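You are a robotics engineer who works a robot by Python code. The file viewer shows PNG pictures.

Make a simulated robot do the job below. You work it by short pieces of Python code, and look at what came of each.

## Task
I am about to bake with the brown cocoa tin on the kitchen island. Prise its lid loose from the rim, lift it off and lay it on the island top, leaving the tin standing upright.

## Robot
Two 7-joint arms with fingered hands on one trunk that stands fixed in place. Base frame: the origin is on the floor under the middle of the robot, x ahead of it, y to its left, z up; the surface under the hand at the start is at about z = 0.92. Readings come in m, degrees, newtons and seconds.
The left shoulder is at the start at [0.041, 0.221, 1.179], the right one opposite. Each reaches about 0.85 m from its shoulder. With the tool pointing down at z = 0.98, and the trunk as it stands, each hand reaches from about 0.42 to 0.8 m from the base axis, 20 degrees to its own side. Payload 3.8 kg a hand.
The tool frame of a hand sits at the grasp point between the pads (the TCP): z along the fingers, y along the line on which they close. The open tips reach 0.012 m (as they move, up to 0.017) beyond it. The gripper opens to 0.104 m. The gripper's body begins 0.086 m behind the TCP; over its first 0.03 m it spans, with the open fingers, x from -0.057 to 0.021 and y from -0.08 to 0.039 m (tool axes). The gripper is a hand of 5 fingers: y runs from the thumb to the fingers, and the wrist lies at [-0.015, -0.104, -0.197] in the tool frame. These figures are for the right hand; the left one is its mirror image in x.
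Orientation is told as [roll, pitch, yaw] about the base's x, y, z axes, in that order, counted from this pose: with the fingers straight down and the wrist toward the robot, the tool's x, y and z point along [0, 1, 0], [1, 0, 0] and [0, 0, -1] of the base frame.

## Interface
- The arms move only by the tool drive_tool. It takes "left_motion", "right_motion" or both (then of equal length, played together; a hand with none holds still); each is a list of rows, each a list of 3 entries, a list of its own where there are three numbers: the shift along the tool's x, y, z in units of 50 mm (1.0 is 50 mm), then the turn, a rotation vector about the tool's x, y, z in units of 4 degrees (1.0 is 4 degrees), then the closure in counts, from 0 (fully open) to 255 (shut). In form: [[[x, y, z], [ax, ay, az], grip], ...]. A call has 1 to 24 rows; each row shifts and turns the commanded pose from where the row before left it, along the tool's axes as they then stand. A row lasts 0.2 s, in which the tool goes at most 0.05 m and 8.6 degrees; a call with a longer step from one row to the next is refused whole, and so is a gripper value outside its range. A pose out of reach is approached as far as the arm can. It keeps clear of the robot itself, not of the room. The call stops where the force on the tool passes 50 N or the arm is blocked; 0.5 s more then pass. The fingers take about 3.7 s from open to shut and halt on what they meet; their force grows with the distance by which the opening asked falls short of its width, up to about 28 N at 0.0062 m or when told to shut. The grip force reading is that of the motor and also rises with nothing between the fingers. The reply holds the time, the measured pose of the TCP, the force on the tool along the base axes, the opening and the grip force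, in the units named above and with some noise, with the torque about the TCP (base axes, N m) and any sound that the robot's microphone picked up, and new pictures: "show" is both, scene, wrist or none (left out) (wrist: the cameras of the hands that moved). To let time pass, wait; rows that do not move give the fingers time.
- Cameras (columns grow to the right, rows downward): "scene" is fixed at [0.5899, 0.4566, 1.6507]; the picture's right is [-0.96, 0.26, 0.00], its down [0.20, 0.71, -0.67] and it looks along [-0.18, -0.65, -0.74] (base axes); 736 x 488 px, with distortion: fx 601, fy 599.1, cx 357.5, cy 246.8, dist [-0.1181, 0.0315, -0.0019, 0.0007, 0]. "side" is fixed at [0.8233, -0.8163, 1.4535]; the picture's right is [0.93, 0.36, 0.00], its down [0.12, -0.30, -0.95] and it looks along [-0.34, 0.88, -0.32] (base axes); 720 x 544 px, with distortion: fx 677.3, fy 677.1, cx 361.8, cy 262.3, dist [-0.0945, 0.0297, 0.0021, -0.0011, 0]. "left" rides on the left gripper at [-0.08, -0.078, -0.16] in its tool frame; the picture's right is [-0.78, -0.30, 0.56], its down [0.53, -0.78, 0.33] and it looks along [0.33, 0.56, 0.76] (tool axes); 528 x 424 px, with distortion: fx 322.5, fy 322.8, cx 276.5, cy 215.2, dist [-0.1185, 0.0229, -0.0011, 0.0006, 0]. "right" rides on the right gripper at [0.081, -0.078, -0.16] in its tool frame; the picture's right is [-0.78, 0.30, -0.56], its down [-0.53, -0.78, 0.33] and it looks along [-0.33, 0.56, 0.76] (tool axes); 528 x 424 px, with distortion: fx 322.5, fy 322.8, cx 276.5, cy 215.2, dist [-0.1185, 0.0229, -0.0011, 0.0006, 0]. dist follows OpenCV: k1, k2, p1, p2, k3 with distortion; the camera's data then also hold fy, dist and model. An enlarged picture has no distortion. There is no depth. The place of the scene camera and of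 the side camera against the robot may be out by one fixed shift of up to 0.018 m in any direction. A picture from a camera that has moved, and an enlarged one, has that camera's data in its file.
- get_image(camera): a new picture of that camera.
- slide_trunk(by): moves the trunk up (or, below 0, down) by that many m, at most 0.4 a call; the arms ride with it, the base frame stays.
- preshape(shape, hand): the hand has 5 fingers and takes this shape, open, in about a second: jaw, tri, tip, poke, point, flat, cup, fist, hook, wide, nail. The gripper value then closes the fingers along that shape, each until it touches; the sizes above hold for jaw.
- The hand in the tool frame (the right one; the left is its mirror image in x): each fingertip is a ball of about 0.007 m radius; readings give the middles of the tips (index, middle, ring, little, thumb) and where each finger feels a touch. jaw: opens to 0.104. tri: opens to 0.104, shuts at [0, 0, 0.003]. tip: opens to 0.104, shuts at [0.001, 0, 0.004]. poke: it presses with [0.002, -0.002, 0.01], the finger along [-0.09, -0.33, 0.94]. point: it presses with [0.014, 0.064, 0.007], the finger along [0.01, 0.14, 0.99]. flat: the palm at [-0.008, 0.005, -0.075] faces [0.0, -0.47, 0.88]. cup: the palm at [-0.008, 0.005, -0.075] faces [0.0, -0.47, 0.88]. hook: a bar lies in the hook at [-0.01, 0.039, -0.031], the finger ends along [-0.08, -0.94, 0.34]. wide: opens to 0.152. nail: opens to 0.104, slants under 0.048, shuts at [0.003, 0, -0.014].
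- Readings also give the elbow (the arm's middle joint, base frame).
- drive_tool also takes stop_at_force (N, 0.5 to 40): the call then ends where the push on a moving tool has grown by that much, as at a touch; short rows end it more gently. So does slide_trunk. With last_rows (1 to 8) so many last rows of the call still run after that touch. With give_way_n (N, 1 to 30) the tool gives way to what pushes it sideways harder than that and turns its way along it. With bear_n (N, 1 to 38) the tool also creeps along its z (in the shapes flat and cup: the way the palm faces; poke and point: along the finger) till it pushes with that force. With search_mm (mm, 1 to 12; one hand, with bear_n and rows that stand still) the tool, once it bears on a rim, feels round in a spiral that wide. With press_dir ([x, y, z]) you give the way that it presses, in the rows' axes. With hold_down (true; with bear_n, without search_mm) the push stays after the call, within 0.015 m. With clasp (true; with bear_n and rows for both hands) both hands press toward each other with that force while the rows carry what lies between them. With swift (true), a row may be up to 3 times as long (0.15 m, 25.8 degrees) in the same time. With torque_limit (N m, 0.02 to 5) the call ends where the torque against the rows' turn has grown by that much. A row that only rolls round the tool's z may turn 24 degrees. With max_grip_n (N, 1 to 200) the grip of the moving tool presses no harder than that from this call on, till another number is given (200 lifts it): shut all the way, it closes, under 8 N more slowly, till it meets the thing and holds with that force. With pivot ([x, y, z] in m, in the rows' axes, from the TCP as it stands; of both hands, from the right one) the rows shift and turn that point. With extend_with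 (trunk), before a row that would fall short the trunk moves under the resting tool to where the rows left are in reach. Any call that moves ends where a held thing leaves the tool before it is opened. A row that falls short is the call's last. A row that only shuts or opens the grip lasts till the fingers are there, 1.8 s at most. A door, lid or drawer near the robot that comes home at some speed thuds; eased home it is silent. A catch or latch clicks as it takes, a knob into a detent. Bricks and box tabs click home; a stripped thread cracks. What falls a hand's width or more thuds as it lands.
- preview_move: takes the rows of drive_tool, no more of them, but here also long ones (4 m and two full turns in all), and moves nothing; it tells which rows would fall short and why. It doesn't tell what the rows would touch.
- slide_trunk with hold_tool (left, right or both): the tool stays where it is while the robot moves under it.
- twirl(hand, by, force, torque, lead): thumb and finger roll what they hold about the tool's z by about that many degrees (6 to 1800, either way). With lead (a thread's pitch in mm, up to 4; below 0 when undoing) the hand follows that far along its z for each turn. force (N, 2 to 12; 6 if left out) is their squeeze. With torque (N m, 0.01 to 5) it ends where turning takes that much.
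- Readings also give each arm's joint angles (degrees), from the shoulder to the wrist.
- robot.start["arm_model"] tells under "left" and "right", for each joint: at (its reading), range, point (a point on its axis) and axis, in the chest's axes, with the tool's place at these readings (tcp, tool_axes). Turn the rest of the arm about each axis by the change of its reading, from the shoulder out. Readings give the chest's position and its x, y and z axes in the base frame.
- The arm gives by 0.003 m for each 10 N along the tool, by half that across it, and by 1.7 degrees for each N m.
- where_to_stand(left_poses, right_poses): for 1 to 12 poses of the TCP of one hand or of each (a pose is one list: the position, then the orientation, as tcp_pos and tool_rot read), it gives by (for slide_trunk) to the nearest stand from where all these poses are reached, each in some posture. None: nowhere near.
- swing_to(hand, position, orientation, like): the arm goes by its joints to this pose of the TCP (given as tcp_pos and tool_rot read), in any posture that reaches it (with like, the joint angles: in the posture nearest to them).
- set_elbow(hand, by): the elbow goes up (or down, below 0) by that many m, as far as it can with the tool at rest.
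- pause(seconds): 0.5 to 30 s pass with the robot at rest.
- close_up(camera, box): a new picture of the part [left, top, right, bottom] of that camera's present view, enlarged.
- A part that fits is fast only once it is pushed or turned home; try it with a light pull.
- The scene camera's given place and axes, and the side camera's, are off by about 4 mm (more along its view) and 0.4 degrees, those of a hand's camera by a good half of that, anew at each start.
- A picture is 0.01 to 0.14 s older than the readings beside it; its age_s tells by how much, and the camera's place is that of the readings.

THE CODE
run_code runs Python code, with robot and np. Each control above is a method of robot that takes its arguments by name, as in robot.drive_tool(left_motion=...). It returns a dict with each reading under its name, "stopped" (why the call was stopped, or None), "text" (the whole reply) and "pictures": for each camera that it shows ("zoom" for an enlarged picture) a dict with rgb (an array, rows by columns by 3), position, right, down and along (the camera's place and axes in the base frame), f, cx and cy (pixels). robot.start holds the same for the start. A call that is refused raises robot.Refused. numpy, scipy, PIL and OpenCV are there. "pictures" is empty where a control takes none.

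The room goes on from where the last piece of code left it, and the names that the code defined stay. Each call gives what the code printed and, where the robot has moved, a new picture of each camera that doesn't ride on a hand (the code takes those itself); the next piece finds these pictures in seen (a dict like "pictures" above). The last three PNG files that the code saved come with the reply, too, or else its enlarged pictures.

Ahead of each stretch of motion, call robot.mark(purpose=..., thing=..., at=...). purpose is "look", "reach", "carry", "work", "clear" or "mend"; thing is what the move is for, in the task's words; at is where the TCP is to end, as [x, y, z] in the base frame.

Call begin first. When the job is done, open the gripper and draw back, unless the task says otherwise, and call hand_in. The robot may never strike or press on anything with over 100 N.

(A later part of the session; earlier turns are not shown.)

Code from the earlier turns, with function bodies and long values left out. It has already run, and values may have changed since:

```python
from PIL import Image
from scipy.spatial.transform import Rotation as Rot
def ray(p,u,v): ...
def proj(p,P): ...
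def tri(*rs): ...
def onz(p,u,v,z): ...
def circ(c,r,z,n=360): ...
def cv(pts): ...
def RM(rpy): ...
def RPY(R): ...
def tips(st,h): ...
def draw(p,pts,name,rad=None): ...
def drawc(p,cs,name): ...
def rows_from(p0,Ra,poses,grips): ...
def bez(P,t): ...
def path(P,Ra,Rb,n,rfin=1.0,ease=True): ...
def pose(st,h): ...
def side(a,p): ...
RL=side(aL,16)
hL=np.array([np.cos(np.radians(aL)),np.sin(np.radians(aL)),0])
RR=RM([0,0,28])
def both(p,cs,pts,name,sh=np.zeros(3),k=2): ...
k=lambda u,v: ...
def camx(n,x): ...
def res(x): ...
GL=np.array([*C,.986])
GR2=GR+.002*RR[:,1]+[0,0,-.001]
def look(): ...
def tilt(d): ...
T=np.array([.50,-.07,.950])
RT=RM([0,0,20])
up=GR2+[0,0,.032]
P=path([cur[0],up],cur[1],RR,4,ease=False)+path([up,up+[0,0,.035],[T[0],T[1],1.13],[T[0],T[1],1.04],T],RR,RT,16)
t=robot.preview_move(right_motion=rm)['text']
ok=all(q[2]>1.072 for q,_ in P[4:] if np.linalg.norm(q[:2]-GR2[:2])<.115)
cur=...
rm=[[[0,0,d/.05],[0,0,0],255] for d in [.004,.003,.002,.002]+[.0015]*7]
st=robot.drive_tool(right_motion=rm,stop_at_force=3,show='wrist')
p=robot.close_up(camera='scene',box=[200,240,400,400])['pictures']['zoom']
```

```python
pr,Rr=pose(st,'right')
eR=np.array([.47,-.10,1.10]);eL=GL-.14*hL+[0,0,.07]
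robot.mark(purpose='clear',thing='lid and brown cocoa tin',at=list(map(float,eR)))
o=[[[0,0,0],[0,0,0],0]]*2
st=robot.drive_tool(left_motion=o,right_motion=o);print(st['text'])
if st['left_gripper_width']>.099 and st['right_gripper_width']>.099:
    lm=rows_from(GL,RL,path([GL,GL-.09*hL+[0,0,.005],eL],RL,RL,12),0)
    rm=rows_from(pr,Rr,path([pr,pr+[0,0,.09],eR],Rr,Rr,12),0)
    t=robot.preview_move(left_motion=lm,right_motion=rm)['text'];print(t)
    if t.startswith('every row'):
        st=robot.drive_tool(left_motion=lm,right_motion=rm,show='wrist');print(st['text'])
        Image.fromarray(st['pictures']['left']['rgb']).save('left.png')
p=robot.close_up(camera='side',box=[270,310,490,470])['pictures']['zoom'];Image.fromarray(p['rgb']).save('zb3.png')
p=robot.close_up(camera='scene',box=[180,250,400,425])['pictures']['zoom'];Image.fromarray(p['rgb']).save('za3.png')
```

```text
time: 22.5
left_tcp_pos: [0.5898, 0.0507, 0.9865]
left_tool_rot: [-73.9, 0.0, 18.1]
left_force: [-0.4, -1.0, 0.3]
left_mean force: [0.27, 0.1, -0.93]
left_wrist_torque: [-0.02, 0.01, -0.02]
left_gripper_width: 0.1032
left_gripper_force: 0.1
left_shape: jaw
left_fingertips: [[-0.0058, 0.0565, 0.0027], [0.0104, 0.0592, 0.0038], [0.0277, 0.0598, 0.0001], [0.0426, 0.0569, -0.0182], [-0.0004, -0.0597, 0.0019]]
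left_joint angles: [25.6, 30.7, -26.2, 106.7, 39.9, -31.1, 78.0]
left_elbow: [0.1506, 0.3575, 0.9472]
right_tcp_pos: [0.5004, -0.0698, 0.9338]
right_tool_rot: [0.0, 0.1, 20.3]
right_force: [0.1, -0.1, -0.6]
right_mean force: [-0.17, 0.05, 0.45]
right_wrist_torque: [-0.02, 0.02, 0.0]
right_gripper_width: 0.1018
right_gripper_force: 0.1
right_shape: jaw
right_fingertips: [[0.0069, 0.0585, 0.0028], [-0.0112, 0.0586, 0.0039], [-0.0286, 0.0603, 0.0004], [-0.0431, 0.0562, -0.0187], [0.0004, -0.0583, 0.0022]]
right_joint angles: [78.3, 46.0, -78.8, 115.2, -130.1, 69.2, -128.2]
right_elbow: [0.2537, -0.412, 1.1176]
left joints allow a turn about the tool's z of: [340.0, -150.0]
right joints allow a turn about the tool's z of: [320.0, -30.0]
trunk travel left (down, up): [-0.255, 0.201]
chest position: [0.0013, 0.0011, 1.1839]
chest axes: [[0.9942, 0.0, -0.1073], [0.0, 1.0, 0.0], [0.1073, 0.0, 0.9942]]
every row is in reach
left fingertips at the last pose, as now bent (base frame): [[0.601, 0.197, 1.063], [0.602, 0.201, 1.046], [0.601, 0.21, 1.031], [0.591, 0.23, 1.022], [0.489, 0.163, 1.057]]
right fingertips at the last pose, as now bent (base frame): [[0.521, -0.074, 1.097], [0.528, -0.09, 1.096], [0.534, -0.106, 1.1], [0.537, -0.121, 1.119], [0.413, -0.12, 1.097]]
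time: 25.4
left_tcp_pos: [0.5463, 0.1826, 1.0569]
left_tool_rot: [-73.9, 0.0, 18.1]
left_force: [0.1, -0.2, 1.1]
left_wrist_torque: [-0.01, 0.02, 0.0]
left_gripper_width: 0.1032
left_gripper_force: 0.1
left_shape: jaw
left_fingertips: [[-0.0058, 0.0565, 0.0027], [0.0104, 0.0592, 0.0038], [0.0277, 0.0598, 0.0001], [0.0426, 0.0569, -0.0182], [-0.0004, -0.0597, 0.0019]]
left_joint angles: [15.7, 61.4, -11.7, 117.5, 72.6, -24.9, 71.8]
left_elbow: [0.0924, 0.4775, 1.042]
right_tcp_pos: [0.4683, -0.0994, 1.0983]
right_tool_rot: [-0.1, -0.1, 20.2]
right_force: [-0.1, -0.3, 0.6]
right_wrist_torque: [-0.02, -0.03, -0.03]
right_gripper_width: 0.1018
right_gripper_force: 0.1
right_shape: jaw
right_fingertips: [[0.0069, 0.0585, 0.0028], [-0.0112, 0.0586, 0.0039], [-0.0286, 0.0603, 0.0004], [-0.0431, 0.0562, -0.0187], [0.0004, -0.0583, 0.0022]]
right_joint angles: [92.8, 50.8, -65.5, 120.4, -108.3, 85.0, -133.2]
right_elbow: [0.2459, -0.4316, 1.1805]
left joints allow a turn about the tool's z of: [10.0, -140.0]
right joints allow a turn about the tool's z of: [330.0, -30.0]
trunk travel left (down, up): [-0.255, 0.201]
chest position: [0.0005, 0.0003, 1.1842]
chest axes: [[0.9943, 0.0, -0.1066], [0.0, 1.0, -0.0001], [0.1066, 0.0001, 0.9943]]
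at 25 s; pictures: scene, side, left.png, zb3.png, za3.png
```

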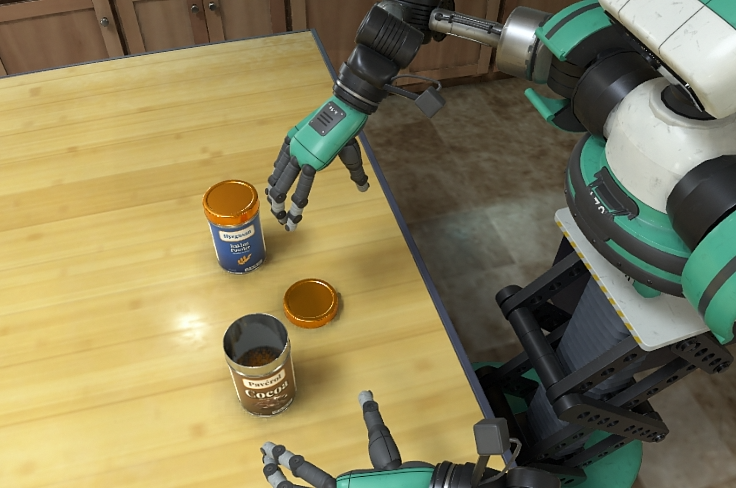

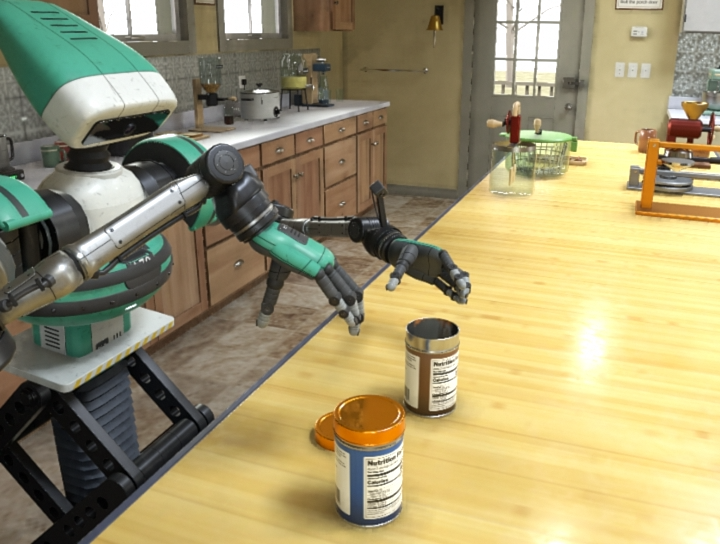

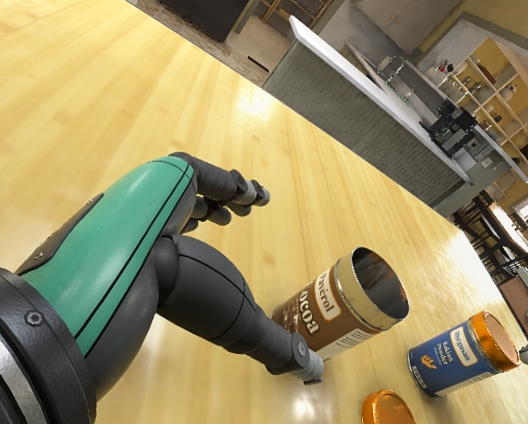

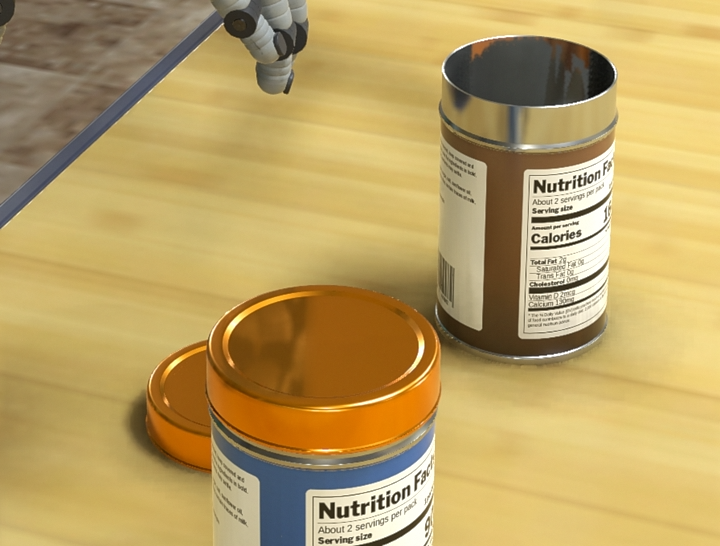

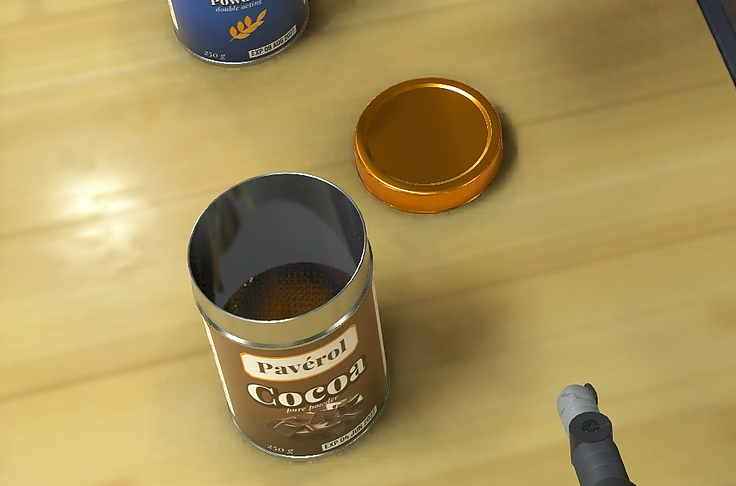

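Request:
hand_in()

```text
Handed in.
```

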